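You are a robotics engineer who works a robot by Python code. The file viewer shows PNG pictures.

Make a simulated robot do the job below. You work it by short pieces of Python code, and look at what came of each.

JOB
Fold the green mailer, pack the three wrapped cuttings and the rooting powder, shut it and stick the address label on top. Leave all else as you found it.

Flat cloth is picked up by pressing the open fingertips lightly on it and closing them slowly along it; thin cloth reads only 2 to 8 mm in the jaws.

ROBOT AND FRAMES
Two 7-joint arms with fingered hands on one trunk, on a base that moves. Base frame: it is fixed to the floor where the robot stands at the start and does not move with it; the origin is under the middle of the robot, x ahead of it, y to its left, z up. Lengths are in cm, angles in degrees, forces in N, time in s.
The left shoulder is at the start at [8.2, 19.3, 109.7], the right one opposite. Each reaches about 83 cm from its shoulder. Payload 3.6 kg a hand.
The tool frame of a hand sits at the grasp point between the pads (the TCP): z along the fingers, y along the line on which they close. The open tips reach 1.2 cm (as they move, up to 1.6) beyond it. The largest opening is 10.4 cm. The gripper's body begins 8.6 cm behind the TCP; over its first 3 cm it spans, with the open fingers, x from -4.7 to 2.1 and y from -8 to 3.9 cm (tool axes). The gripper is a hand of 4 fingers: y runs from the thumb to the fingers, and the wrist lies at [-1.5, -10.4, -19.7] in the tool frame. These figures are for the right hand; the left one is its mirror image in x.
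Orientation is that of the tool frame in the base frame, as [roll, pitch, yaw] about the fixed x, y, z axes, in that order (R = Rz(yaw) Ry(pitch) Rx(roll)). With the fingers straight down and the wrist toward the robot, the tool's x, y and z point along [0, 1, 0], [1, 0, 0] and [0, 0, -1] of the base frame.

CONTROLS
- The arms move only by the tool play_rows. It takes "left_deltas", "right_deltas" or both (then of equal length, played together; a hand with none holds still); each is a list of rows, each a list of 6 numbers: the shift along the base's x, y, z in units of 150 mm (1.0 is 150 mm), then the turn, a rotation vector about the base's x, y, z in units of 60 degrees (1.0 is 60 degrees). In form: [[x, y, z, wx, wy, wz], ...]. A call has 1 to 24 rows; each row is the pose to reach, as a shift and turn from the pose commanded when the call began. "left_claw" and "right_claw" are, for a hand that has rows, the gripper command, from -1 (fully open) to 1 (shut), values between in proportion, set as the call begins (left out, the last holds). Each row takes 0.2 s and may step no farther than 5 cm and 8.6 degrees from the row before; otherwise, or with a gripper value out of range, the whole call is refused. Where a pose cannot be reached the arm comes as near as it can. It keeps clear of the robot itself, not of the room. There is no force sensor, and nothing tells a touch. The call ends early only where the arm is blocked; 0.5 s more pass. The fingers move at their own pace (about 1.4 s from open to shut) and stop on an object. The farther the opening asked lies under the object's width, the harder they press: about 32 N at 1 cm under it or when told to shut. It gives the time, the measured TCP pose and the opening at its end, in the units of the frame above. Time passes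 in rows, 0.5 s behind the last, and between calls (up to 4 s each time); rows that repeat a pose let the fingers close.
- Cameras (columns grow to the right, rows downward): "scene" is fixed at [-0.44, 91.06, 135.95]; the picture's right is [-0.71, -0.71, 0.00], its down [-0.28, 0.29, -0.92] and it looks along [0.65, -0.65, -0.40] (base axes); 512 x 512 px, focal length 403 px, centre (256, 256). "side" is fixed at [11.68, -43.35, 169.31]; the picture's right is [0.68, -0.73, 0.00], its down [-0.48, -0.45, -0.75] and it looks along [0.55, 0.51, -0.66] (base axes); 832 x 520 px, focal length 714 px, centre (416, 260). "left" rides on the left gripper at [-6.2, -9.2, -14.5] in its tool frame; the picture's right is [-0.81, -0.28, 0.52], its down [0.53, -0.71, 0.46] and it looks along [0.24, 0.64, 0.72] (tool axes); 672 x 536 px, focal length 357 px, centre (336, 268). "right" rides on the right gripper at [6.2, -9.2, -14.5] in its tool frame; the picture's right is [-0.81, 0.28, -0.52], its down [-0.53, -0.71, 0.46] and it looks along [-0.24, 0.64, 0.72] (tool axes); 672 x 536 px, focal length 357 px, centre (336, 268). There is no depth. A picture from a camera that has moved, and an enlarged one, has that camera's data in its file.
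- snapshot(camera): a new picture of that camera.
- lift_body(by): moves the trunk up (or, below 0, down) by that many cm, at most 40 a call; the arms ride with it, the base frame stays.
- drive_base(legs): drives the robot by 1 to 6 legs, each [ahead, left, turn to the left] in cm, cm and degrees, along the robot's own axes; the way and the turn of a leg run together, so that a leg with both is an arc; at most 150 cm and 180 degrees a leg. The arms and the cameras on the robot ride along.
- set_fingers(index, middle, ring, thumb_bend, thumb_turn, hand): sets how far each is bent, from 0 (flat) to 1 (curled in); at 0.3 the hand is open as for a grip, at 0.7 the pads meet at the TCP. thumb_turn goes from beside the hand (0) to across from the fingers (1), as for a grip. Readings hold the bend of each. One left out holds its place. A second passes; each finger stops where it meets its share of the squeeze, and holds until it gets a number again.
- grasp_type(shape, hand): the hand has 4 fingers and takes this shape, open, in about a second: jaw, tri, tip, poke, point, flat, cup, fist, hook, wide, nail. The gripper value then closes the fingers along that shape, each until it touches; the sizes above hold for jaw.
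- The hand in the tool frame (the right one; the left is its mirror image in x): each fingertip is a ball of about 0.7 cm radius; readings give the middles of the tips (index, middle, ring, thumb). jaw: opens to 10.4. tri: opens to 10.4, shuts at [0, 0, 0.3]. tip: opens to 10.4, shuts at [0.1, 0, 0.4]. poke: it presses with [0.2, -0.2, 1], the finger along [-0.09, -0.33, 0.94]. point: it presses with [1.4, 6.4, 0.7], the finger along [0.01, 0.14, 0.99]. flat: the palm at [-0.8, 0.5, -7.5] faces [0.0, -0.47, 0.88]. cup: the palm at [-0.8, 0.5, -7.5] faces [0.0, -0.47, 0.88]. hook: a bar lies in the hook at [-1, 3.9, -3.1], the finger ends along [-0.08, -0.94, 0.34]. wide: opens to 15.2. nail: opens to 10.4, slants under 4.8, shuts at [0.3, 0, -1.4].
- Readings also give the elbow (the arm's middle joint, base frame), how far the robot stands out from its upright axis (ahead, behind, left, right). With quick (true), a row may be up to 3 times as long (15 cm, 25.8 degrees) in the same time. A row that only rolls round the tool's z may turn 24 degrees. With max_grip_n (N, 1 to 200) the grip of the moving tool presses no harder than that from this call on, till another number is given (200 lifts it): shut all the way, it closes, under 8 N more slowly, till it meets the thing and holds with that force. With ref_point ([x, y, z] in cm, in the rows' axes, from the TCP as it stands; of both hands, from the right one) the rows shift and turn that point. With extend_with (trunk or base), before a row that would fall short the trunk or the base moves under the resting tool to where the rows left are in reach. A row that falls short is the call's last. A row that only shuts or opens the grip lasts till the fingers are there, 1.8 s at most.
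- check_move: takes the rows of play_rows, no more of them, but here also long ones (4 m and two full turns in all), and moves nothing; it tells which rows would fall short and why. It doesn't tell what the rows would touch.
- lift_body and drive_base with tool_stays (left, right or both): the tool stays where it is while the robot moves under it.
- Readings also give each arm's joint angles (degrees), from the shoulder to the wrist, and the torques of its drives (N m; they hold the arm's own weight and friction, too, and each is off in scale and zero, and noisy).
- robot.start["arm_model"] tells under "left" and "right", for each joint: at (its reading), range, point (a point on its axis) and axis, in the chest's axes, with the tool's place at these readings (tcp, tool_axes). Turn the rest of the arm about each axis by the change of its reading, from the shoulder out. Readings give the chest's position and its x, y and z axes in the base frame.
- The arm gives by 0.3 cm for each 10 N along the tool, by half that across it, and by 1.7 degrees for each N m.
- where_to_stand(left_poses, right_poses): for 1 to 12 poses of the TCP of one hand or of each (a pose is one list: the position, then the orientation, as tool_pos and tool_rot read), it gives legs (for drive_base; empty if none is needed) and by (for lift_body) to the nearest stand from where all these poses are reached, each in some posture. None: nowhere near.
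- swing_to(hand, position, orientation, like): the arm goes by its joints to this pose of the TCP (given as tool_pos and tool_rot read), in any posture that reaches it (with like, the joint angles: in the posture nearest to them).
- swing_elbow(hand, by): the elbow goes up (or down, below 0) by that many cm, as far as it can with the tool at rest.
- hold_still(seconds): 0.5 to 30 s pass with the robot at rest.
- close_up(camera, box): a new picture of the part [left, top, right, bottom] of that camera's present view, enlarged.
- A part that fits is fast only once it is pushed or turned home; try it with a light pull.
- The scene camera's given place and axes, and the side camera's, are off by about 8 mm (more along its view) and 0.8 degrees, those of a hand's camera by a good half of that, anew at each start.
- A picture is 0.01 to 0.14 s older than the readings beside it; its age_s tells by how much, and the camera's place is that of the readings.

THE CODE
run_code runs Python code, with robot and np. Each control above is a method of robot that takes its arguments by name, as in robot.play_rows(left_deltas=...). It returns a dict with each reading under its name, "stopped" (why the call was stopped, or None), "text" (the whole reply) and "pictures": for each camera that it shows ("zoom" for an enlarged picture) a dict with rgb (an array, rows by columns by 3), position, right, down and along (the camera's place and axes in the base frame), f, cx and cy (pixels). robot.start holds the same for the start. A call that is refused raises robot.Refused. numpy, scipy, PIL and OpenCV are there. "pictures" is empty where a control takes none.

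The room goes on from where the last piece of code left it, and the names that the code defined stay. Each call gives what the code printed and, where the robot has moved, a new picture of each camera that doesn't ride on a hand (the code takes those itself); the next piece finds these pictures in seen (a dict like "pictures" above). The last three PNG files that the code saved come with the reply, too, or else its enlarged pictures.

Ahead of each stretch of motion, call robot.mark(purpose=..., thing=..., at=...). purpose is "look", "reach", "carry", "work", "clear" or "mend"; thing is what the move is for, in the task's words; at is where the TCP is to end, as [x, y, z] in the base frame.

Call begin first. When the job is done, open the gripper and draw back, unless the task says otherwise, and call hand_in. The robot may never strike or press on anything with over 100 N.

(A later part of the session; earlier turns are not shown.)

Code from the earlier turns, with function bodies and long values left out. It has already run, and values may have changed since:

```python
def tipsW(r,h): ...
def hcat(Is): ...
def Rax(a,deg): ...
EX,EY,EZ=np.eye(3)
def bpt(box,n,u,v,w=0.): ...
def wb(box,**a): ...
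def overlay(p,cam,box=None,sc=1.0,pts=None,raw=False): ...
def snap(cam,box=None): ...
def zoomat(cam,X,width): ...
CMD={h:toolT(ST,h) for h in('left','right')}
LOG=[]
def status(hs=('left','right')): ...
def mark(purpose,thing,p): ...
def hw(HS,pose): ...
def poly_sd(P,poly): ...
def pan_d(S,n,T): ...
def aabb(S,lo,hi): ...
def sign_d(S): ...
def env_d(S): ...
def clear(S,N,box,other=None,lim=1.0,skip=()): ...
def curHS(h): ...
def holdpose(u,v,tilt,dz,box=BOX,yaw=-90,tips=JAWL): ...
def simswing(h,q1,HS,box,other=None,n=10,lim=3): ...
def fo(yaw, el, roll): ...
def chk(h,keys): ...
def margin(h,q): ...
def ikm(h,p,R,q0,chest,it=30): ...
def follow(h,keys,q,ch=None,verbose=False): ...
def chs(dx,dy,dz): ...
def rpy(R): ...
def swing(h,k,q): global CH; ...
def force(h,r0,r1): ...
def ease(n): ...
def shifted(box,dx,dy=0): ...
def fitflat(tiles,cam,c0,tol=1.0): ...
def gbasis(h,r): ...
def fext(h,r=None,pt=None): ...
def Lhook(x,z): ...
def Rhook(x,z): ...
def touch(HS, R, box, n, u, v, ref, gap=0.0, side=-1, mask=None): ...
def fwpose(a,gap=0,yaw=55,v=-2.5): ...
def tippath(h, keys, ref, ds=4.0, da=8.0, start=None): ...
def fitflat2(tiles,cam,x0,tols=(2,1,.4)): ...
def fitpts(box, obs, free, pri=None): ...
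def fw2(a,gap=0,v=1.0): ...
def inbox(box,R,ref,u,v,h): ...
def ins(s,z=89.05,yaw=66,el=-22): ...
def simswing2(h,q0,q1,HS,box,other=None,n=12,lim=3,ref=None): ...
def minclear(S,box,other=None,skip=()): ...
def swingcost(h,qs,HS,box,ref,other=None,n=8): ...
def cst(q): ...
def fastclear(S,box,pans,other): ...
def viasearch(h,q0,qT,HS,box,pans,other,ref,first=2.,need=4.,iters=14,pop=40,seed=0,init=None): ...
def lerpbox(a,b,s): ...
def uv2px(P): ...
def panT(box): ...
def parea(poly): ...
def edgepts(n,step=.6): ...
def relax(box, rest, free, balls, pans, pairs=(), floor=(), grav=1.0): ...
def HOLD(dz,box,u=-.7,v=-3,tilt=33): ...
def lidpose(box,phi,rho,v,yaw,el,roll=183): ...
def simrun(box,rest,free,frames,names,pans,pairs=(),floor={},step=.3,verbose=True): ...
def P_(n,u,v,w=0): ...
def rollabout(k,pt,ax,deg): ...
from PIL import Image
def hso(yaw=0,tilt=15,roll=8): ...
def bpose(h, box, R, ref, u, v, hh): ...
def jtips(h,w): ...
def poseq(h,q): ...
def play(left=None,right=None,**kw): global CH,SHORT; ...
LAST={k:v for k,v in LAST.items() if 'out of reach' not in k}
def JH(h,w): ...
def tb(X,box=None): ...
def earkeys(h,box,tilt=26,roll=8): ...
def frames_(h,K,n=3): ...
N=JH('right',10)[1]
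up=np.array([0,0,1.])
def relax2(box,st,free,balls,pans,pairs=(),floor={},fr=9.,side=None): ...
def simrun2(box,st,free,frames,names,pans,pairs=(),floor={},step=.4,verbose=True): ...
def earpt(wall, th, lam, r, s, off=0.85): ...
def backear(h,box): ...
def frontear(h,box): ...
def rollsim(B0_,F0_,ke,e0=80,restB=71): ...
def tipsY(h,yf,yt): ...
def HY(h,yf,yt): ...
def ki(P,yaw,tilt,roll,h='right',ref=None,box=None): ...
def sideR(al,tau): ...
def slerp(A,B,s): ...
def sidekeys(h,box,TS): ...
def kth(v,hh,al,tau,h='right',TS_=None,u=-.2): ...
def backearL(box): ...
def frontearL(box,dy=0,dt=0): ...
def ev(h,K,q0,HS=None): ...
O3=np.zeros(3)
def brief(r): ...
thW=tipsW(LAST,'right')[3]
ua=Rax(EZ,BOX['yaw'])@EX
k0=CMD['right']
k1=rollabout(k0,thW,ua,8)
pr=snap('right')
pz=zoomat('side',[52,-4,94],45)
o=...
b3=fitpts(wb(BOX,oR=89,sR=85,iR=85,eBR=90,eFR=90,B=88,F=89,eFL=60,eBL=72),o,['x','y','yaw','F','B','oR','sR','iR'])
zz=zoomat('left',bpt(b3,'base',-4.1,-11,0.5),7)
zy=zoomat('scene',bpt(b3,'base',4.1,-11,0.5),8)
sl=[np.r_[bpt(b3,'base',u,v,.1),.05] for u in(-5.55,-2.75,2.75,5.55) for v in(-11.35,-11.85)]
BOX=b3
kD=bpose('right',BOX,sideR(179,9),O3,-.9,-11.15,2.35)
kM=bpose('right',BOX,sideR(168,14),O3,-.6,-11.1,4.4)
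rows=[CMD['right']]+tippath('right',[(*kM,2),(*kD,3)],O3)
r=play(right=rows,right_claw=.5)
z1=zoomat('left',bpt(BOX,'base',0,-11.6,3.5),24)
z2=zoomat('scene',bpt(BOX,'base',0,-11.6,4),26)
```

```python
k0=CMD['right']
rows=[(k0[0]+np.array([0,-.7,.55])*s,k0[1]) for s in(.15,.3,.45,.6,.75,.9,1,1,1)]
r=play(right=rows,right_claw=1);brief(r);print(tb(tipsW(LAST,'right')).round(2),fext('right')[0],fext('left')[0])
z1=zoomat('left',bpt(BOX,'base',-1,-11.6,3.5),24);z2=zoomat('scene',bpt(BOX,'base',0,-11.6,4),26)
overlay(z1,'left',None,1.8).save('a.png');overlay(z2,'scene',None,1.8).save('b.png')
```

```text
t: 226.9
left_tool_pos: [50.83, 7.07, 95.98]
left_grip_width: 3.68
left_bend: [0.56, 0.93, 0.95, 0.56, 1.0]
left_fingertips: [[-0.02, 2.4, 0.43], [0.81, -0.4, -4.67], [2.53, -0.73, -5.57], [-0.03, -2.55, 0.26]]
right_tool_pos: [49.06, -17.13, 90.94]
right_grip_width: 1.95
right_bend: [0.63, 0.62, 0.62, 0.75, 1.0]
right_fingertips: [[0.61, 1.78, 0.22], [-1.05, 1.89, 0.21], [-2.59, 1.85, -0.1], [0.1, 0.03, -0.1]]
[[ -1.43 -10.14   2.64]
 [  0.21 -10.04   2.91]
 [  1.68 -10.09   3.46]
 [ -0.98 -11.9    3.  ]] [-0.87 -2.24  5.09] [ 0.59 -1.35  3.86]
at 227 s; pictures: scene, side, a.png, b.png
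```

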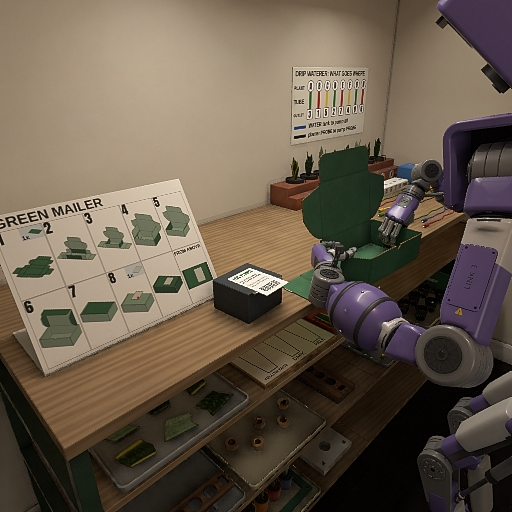

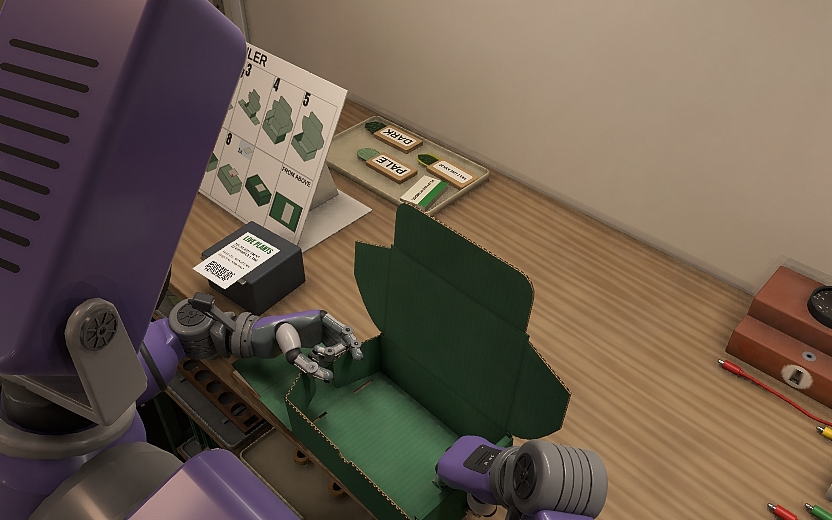

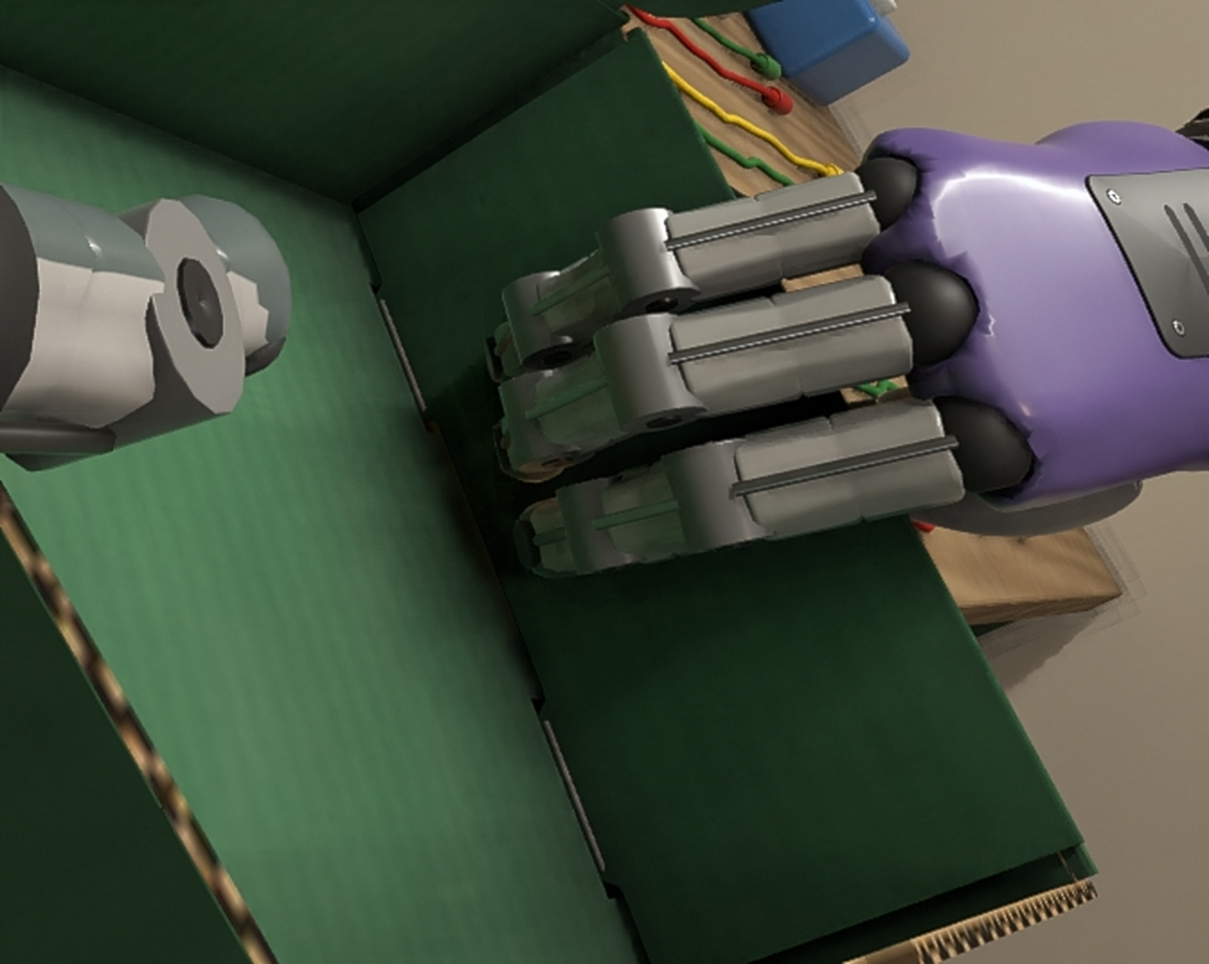

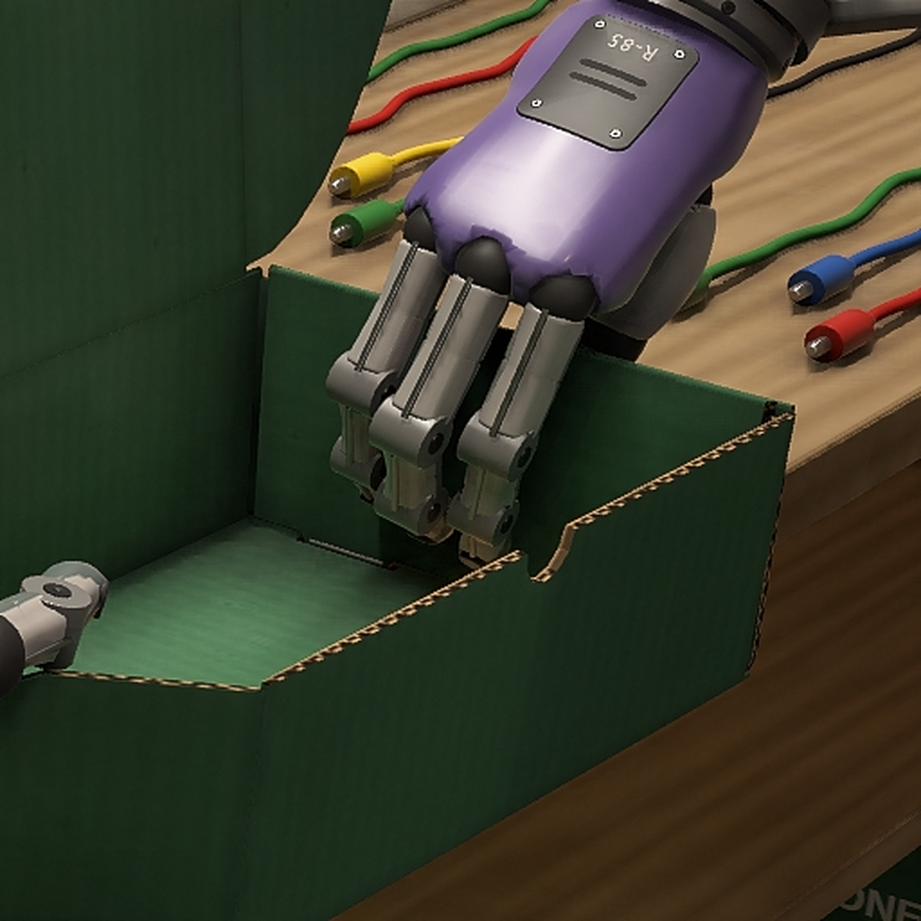

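```python
k0=CMD['right']
rows=[(k0[0]+np.array([0.15,0,-.85])*s,k0[1]) for s in(.33,.66,1)]
r=play(right=rows);print(r['text']);print(tb(tipsW(LAST,'right')).round(2),fext('right')[0],fext('left')[0])
z1=zoomat('left',bpt(BOX,'base',-1,-11.6,3.5),24);z2=zoomat('scene',bpt(BOX,'base',0,-11.6,4),26)
overlay(z1,'left',None,1.8).save('a.png');overlay(z2,'scene',None,1.8).save('b.png')
```

```text
t: 228.0
left_tool_pos: [50.8, 7.05, 96.11]
left_tool_rot: [173.7, 87.9, 79.8]
left_grip_width: 3.38
left_shape: tip
left_bend: [0.54, 0.93, 0.95, 0.56, 1.0]
left_fingertips: [[0.09, 2.6, 0.52], [0.81, -0.4, -4.67], [2.53, -0.73, -5.57], [0.0, -2.5, 0.34]]
left_joint angles: [11.6, 30.9, -2.4, 110.3, 112.5, -45.2, 7.2]
left_joint torques: [4.74, 6.15, 4.22, 5.12, 0.2, 0.05, -0.08]
left_elbow: [13.24, 32.18, 95.58]
right_tool_pos: [49.15, -17.18, 90.51]
right_tool_rot: [178.9, 9.1, 178.6]
right_grip_width: 1.66
right_shape: wide
right_bend: [0.63, 0.63, 0.63, 0.73, 1.0]
right_fingertips: [[0.59, 1.79, 0.3], [-1.04, 1.78, 0.14], [-2.72, 1.82, -0.1], [0.08, 0.02, -0.02]]
right_joint angles: [36.3, 39.0, -15.2, 122.0, 72.1, -86.4, -51.8]
right_joint torques: [5.59, 5.29, 4.26, 2.11, -0.15, 0.57, -0.12]
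right_elbow: [24.41, -41.23, 98.91]
right joints allow a turn about the tool's z of: [110.0, -210.0]
trunk travel left (down, up): [-45.1, 8.5]
robot x, y, heading: [9.89, -3.02, 0.1]
stands out: [45.8, 26.0, 42.1, 45.9]
chest position: [13.84, -3.07, 122.98]
chest axes: [[0.9203, 0.0016, -0.3913], [-0.0017, 1.0, 0.0002], [0.3913, 0.0005, 0.9203]]
[[ -1.31 -10.18   2.13]
 [  0.28 -10.19   2.55]
 [  1.9  -10.16   3.05]
 [ -0.85 -11.95   2.5 ]] [-3.05 -3.48 13.26] [ 0.91 -2.02  4.39]
at 228 s; pictures: scene, side, a.png, b.png
```

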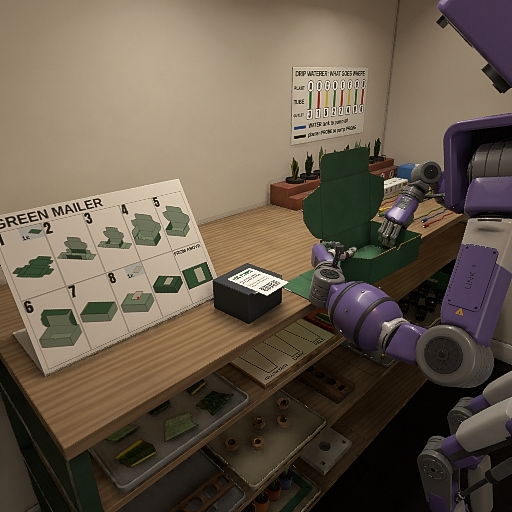

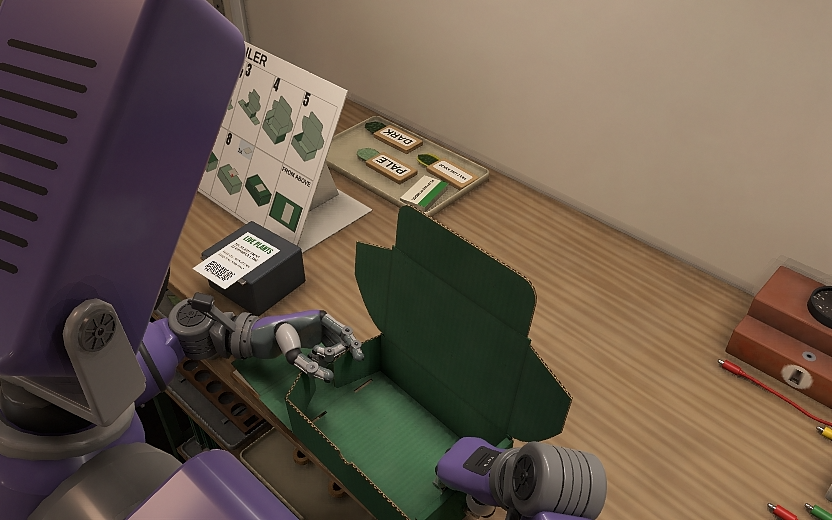

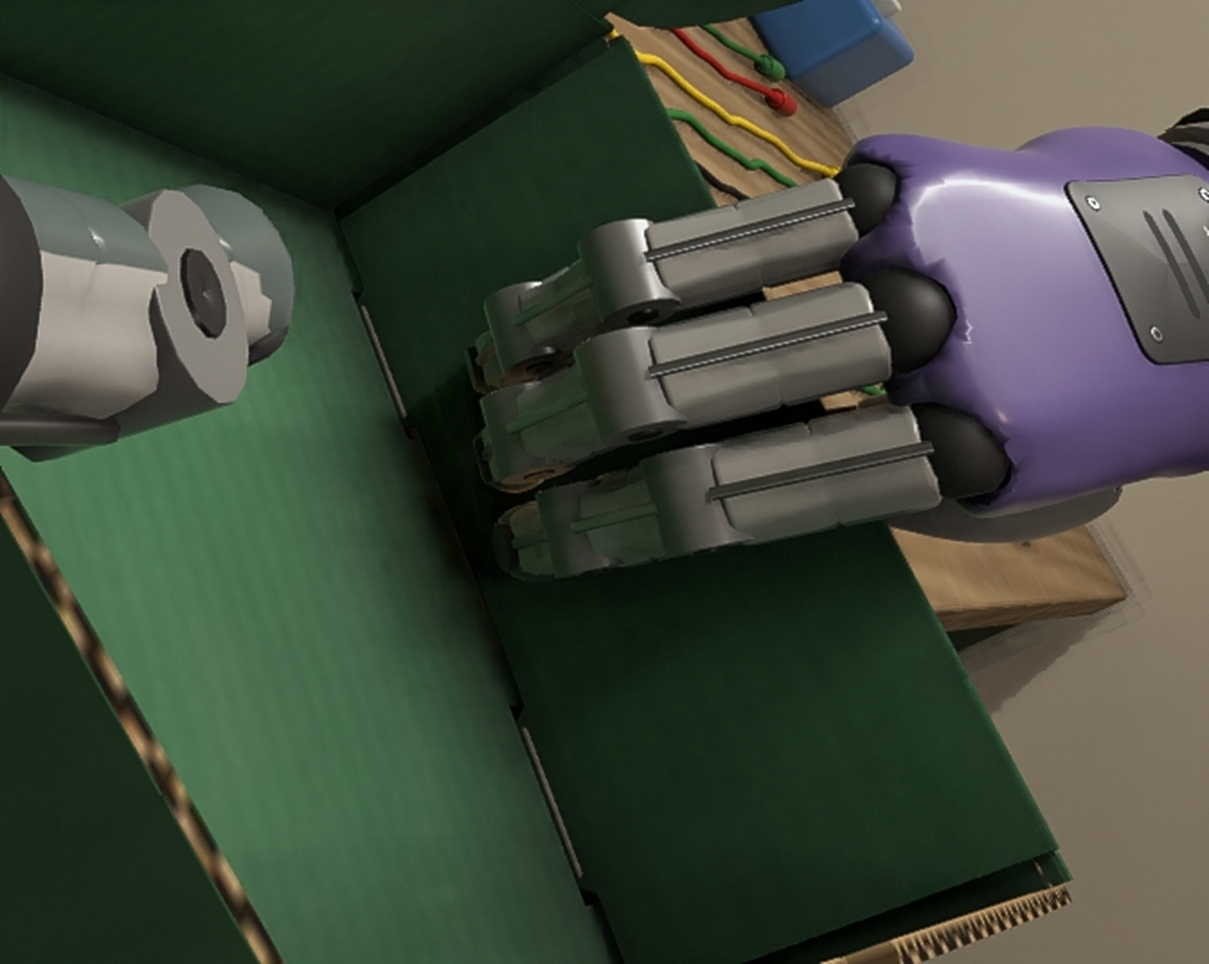

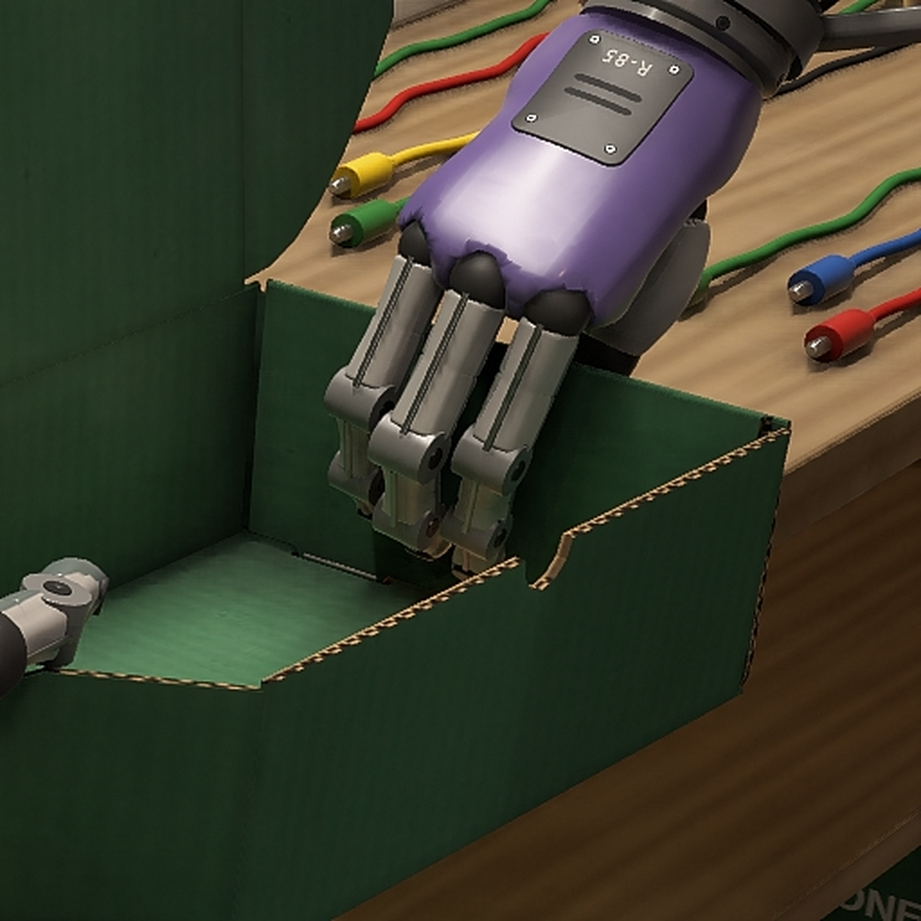

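```python
ks=set()
for L in LOG: ks|=set(L.keys())
print([k for k in ks if not k.startswith(('left_','right_'))])
print([ (L['t'],l) for L in LOG for l in L['text'].split('\n') if 'click' in l.lower() or 'hear' in l.lower()])
print(robot.start['text'][-1500:] if 'text' in robot.start else robot.start.keys())
P1=np.array([45.2,-16.0,88.6]);P2=np.array([53.2,-16.2,88.6])
zz=zoomat('left',P1,6);zy=zoomat('scene',P2,6);zx=zoomat('left',P2,6)
def enh(p,sc,g=.55):
    a=(255*(p['rgb']/255.)**g).astype(np.uint8);I=Image.fromarray(a);return I.resize((int(I.width*sc),int(I.height*sc)),Image.LANCZOS)
hcat([enh(zz,1.3),enh(zx,1.3)]).save('a.png');enh(zy,2).save('b.png')
```

```text
['t', 'robot x, y, heading', "right joints allow a turn about the tool's z of", 'chest position', 'trunk travel left (down, up)', 'chest axes', 'right hand out of reach, approached as far as the arm can', "left joints allow a turn about the tool's z of", 'text', 'stands out', 'stopped']
[]
t: 0.0
left_tool_pos: [39.35, 31.46, 106.79]
left_tool_rot: [180.0, -0.1, 90.0]
left_grip_width: 10.38
left_shape: jaw
left_bend: [0.3, 0.3, 0.3, 0.3, 0.97]
left_fingertips: [[-0.62, 5.8, 0.29], [1.18, 5.99, 0.43], [2.83, 5.94, 0.01], [0.02, -5.84, 0.21]]
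left_joint angles: [50.7, 93.7, 19.2, 131.6, 92.7, -87.7, 42.8]
left_joint torques: [6.32, 10.34, 8.09, -1.96, -0.63, 0.38, -0.03]
left_elbow: [10.03, 50.34, 113.36]
right_tool_pos: [40.02, -37.09, 106.74]
right_tool_rot: [179.9, 0.0, 90.0]
right_grip_width: 10.39
right_shape: jaw
right_bend: [0.3, 0.3, 0.3, 0.3, 0.97]
right_fingertips: [[0.6, 5.87, 0.3], [-1.1, 5.89, 0.39], [-2.76, 5.89, -0.03], [-0.06, -5.98, 0.18]]
right_joint angles: [101.9, 96.9, -34.7, 124.4, -86.6, 84.7, -149.7]
right_joint torques: [3.99, 4.56, 8.51, -1.41, -0.22, -0.36, -0.08]
right_elbow: [7.0, -50.24, 112.71]
trunk travel left (down, up): [-32.9, 20.8]
robot x, y, heading: [-0.1, -0.45, 0.1]
stands out: [47.6, 27.9, 57.2, 57.2]
chest position: [6.57, -0.14, 110.77]
chest axes: [[0.8406, 0.0, -0.5417], [0.0, 1.0, 0.0], [0.5417, 0.0, 0.8406]]
at 228 s; pictures: a.png, b.png
```

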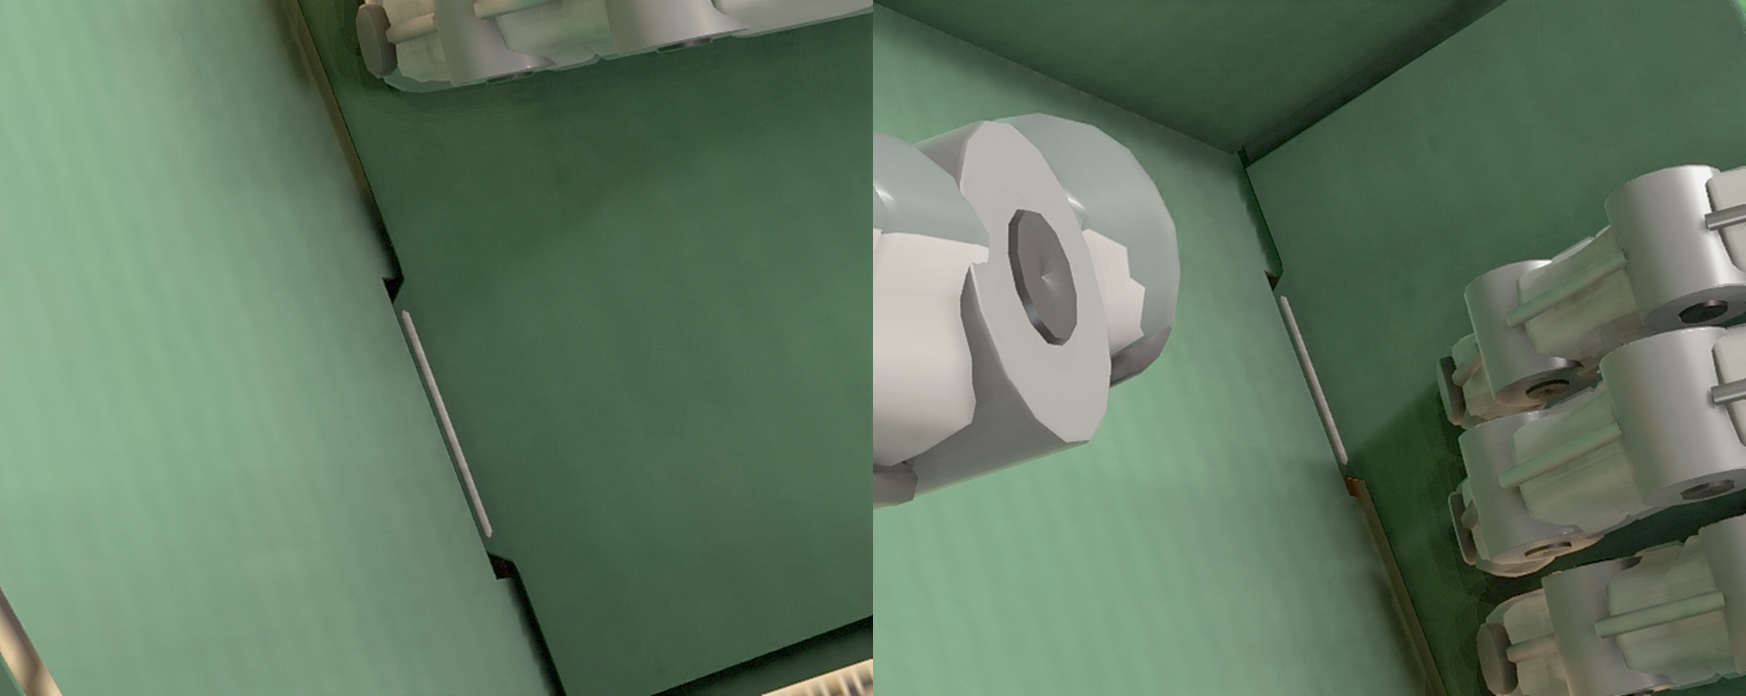

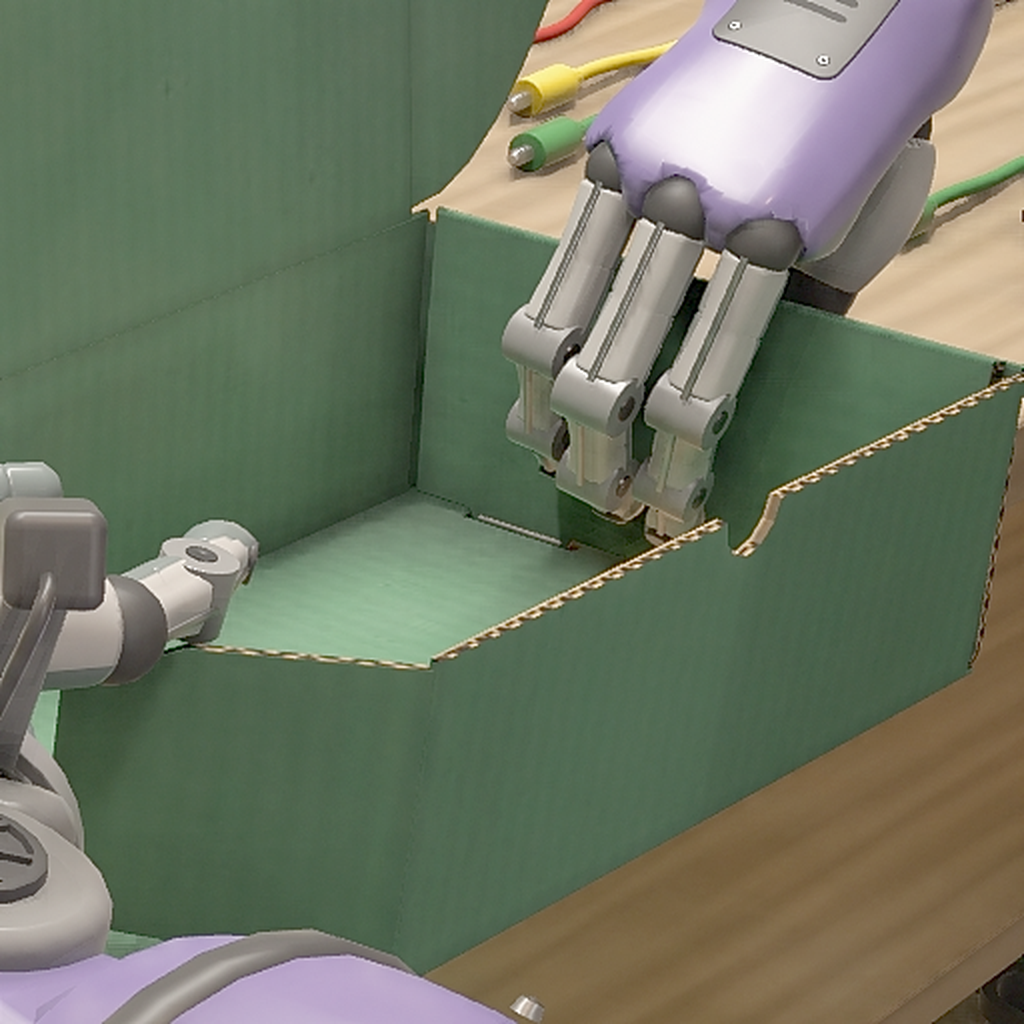

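```python
k0=CMD['right']
rows=[(k0[0]+np.array([0.1,0,-.7])*s,k0[1]) for s in(.33,.66,1)]
r=play(right=rows);brief(r);status(('right',));print(tb(tipsW(LAST,'right')).round(2),fext('right')[0],fext('left')[0])
zz=zoomat('left',P1,6);zy=zoomat('scene',P2,6);zx=zoomat('left',P2,6)
hcat([enh(zz,1.3),enh(zx,1.3)]).save('a.png');enh(zy,2).save('b.png')
```

```text
t: 229.1
left_tool_pos: [50.78, 7.07, 96.1]
left_grip_width: 3.45
left_bend: [0.55, 0.93, 0.95, 0.56, 1.0]
left_fingertips: [[-0.02, 2.6, 0.54], [0.81, -0.4, -4.67], [2.53, -0.73, -5.57], [0.01, -2.58, 0.23]]
right_tool_pos: [49.18, -17.09, 90.42]
right_grip_width: 1.72
right_bend: [0.63, 0.63, 0.63, 0.74, 1.0]
right_fingertips: [[0.59, 1.79, 0.3], [-1.04, 1.78, 0.14], [-2.72, 1.82, -0.1], [0.08, 0.02, -0.02]]
right pos [ 49.18 -17.09  90.42] dev [-0.11 -0.04  0.95] rot dev [ 0.47 -0.61  0.18] w 1.72 
   q [ 35.9  39.  -15.  121.8  72.2 -85.9 -52.3] tau [ 2.42  5.27  0.43  0.19 -0.81  0.29 -0.16] elb [24.34, -41.33, 98.86] 
   tips [[48.68, -15.28, 90.07], [50.26, -15.33, 90.5], [51.88, -15.33, 91.02], [49.1, -17.07, 90.43]]
t 229.1 chest [13.69, -2.99, 123.0]
[[ -1.28 -10.09   2.05]
 [  0.3  -10.1    2.48]
 [  1.92 -10.07   3.  ]
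 [ -0.82 -11.86   2.41]] [-4.87 -6.88 25.34] [ 1.12 -0.93  4.03]
at 229 s; pictures: scene, side, a.png, b.png
```

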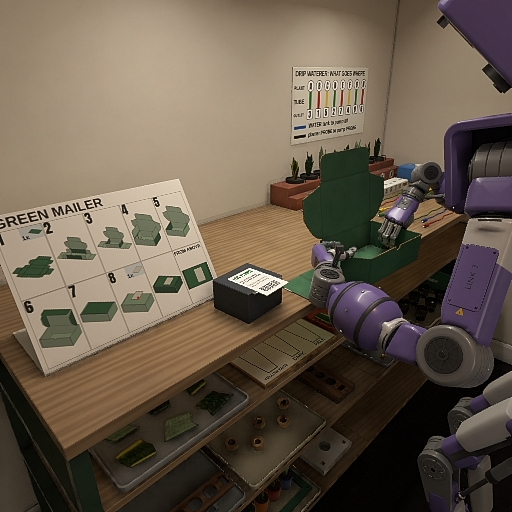

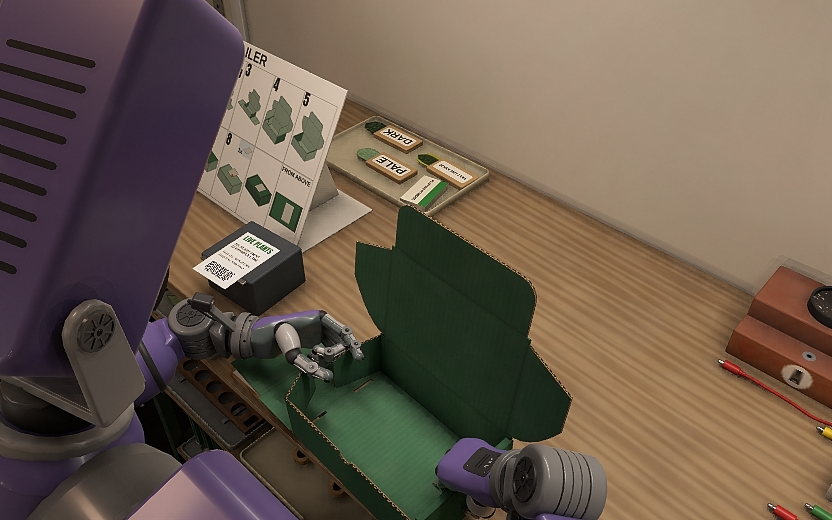

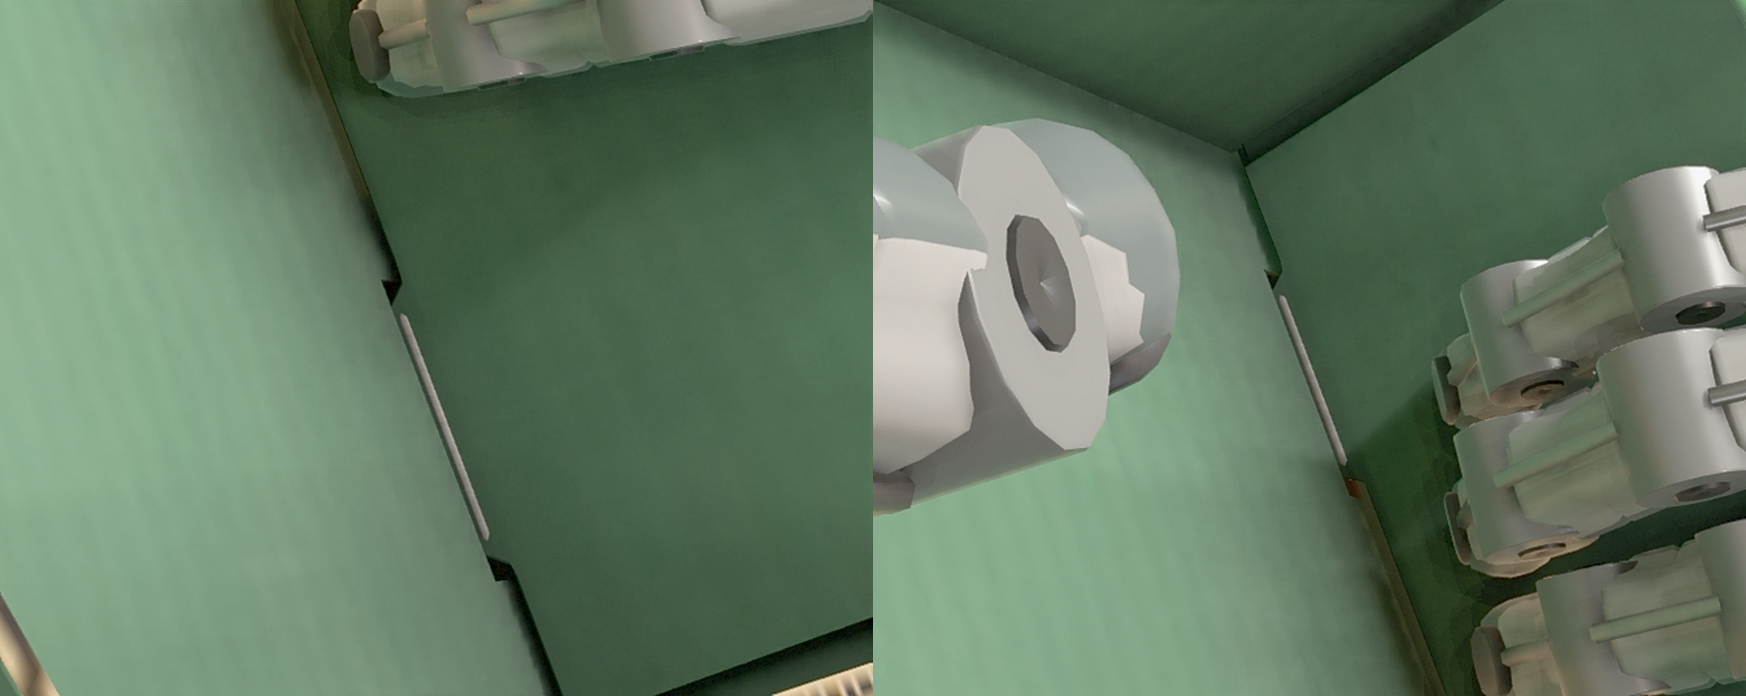

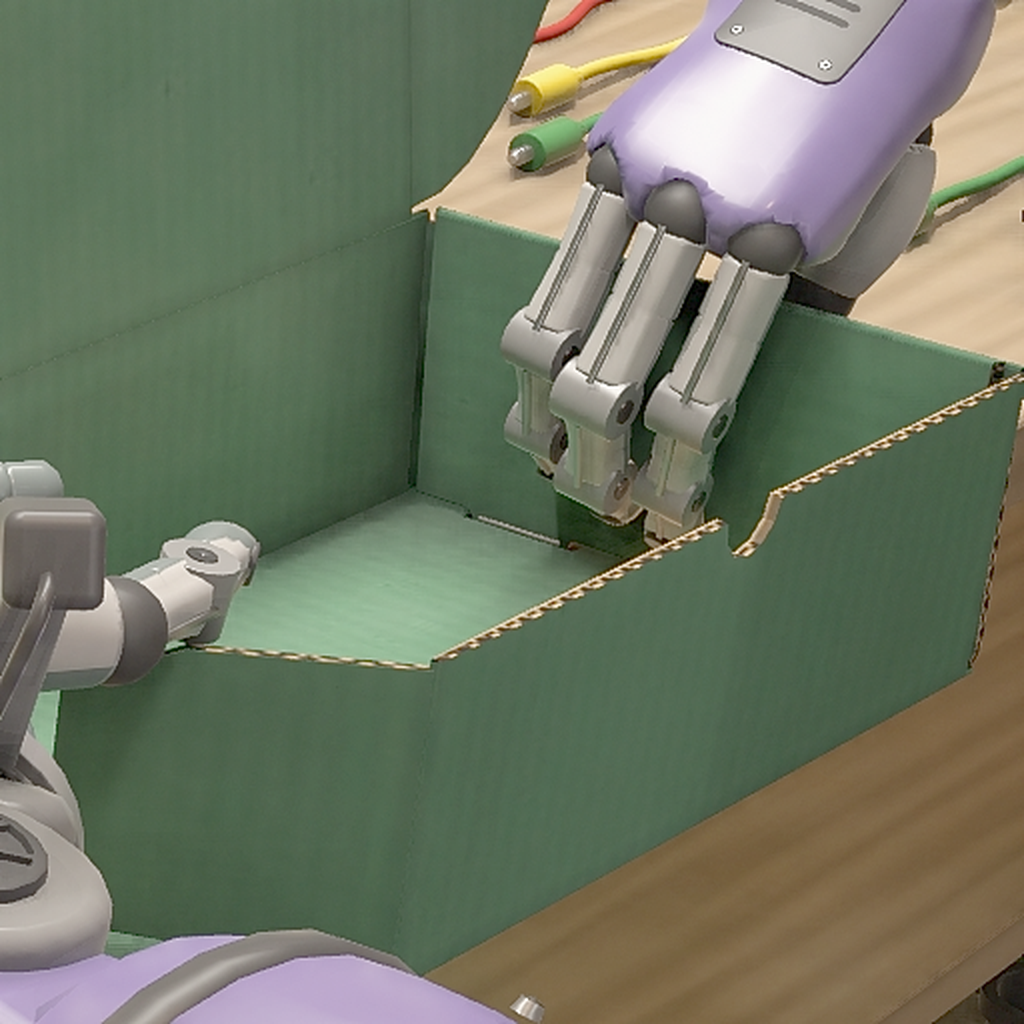

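```python
k0=CMD['right'];k1=(k0[0]+up*.95,k0[1]);piv=np.array([50.3,7.5,88])
rows=[(k0[0]+up*.5,k0[1]),k1]+[rollabout(k1,piv,EZ,a) for a in(1,2,3)]
r=play(right=rows)
mark('work','right inner wall: check that the tabs hold',CMD['right'][0])
r=play(right=[CMD['right']],right_claw=1-2*3.4/15.2);brief(r)
P1=P1+[1.2,0,0];P2=P2+[1.2,0,0]
zz=zoomat('left',P1,6);zy=zoomat('scene',P2,6);zx=zoomat('left',P2,6)
hcat([enh(zz,1.3),enh(zx,1.3)]).save('a.png');enh(zy,2).save('b.png')
```

```text
t: 232.2
left_tool_pos: [50.91, 7.17, 96.07]
left_grip_width: 3.68
left_bend: [0.56, 0.93, 0.95, 0.56, 1.0]
left_fingertips: [[-0.05, 2.57, 0.41], [0.81, -0.4, -4.67], [2.53, -0.73, -5.57], [-0.03, -2.55, 0.34]]
right_tool_pos: [50.54, -17.19, 90.55]
right_grip_width: 3.56
right_bend: [0.55, 0.56, 0.57, 0.57, 1.0]
right_fingertips: [[0.67, 2.6, 0.43], [-1.05, 2.55, 0.32], [-2.72, 2.36, -0.06], [0.02, -2.36, 0.31]]
at 232 s; pictures: scene, side, a.png, b.png
```

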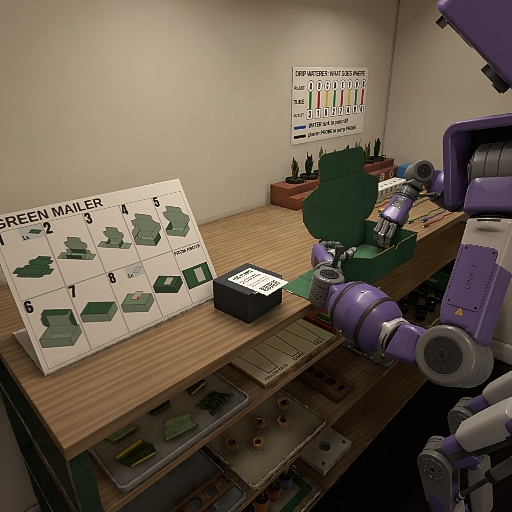

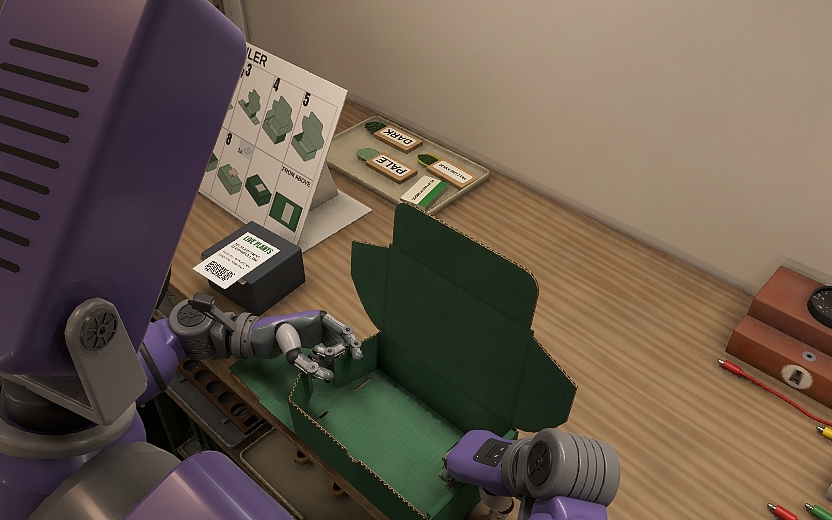

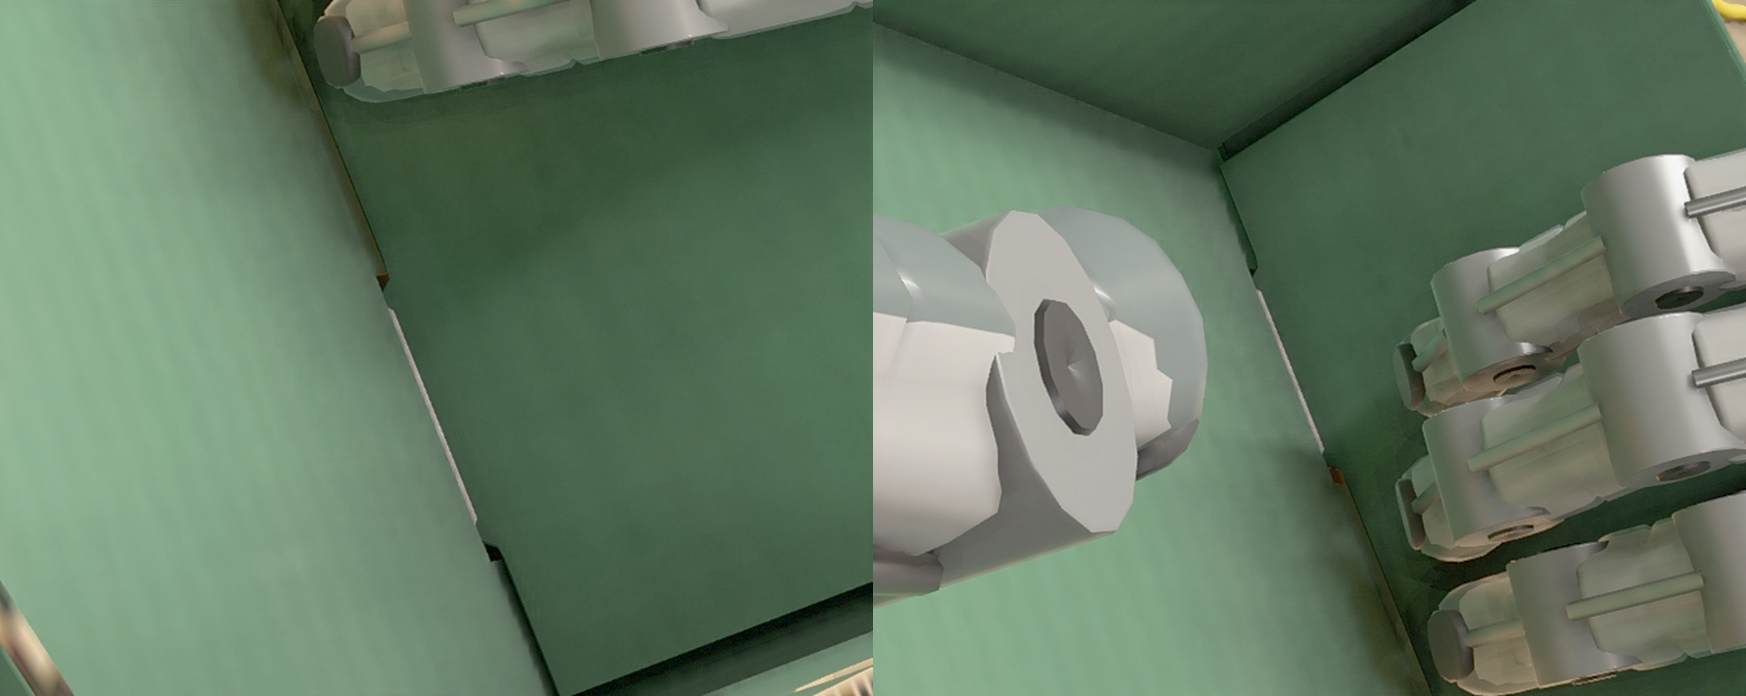

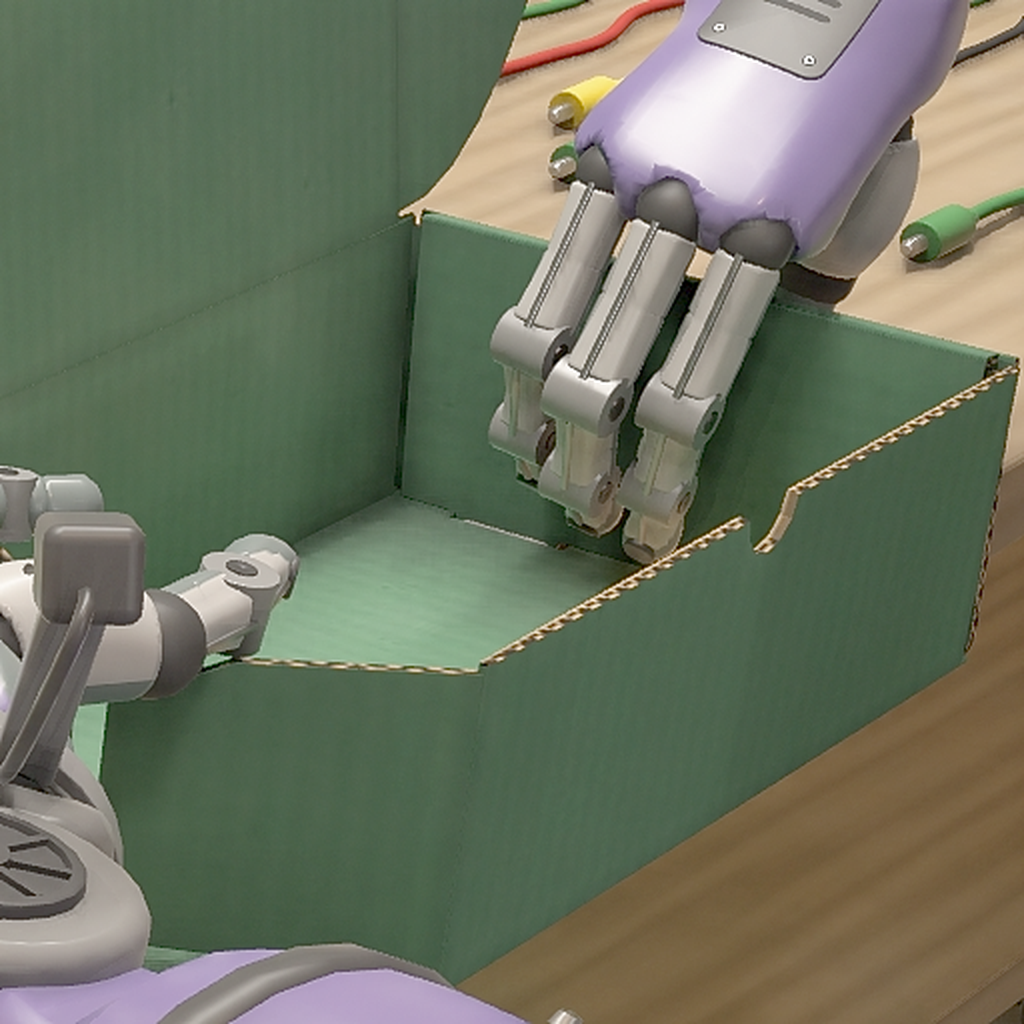

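```python
pz=zoomat('side',[52,-4,94],45);pr=snap('right');pl=snap('left');z2=zoomat('scene',[50,-8,92],34)
b=wb(BOX,oR=90,sR=92,iR=88,B=87,F=86,eBL=78,eFL=72);b['c']=np.array([50.4,-4.2]);b['yaw']=-.5
overlay(pz,'side',b,1.6).save('a.png');hcat([overlay(pr,'right',b,1.3),overlay(pl,'left',b,1.3)]).save('b.png');overlay(z2,'scene',b,2).save('c.png')
```

```text
at 232 s; pictures: a.png, b.png, c.png
```

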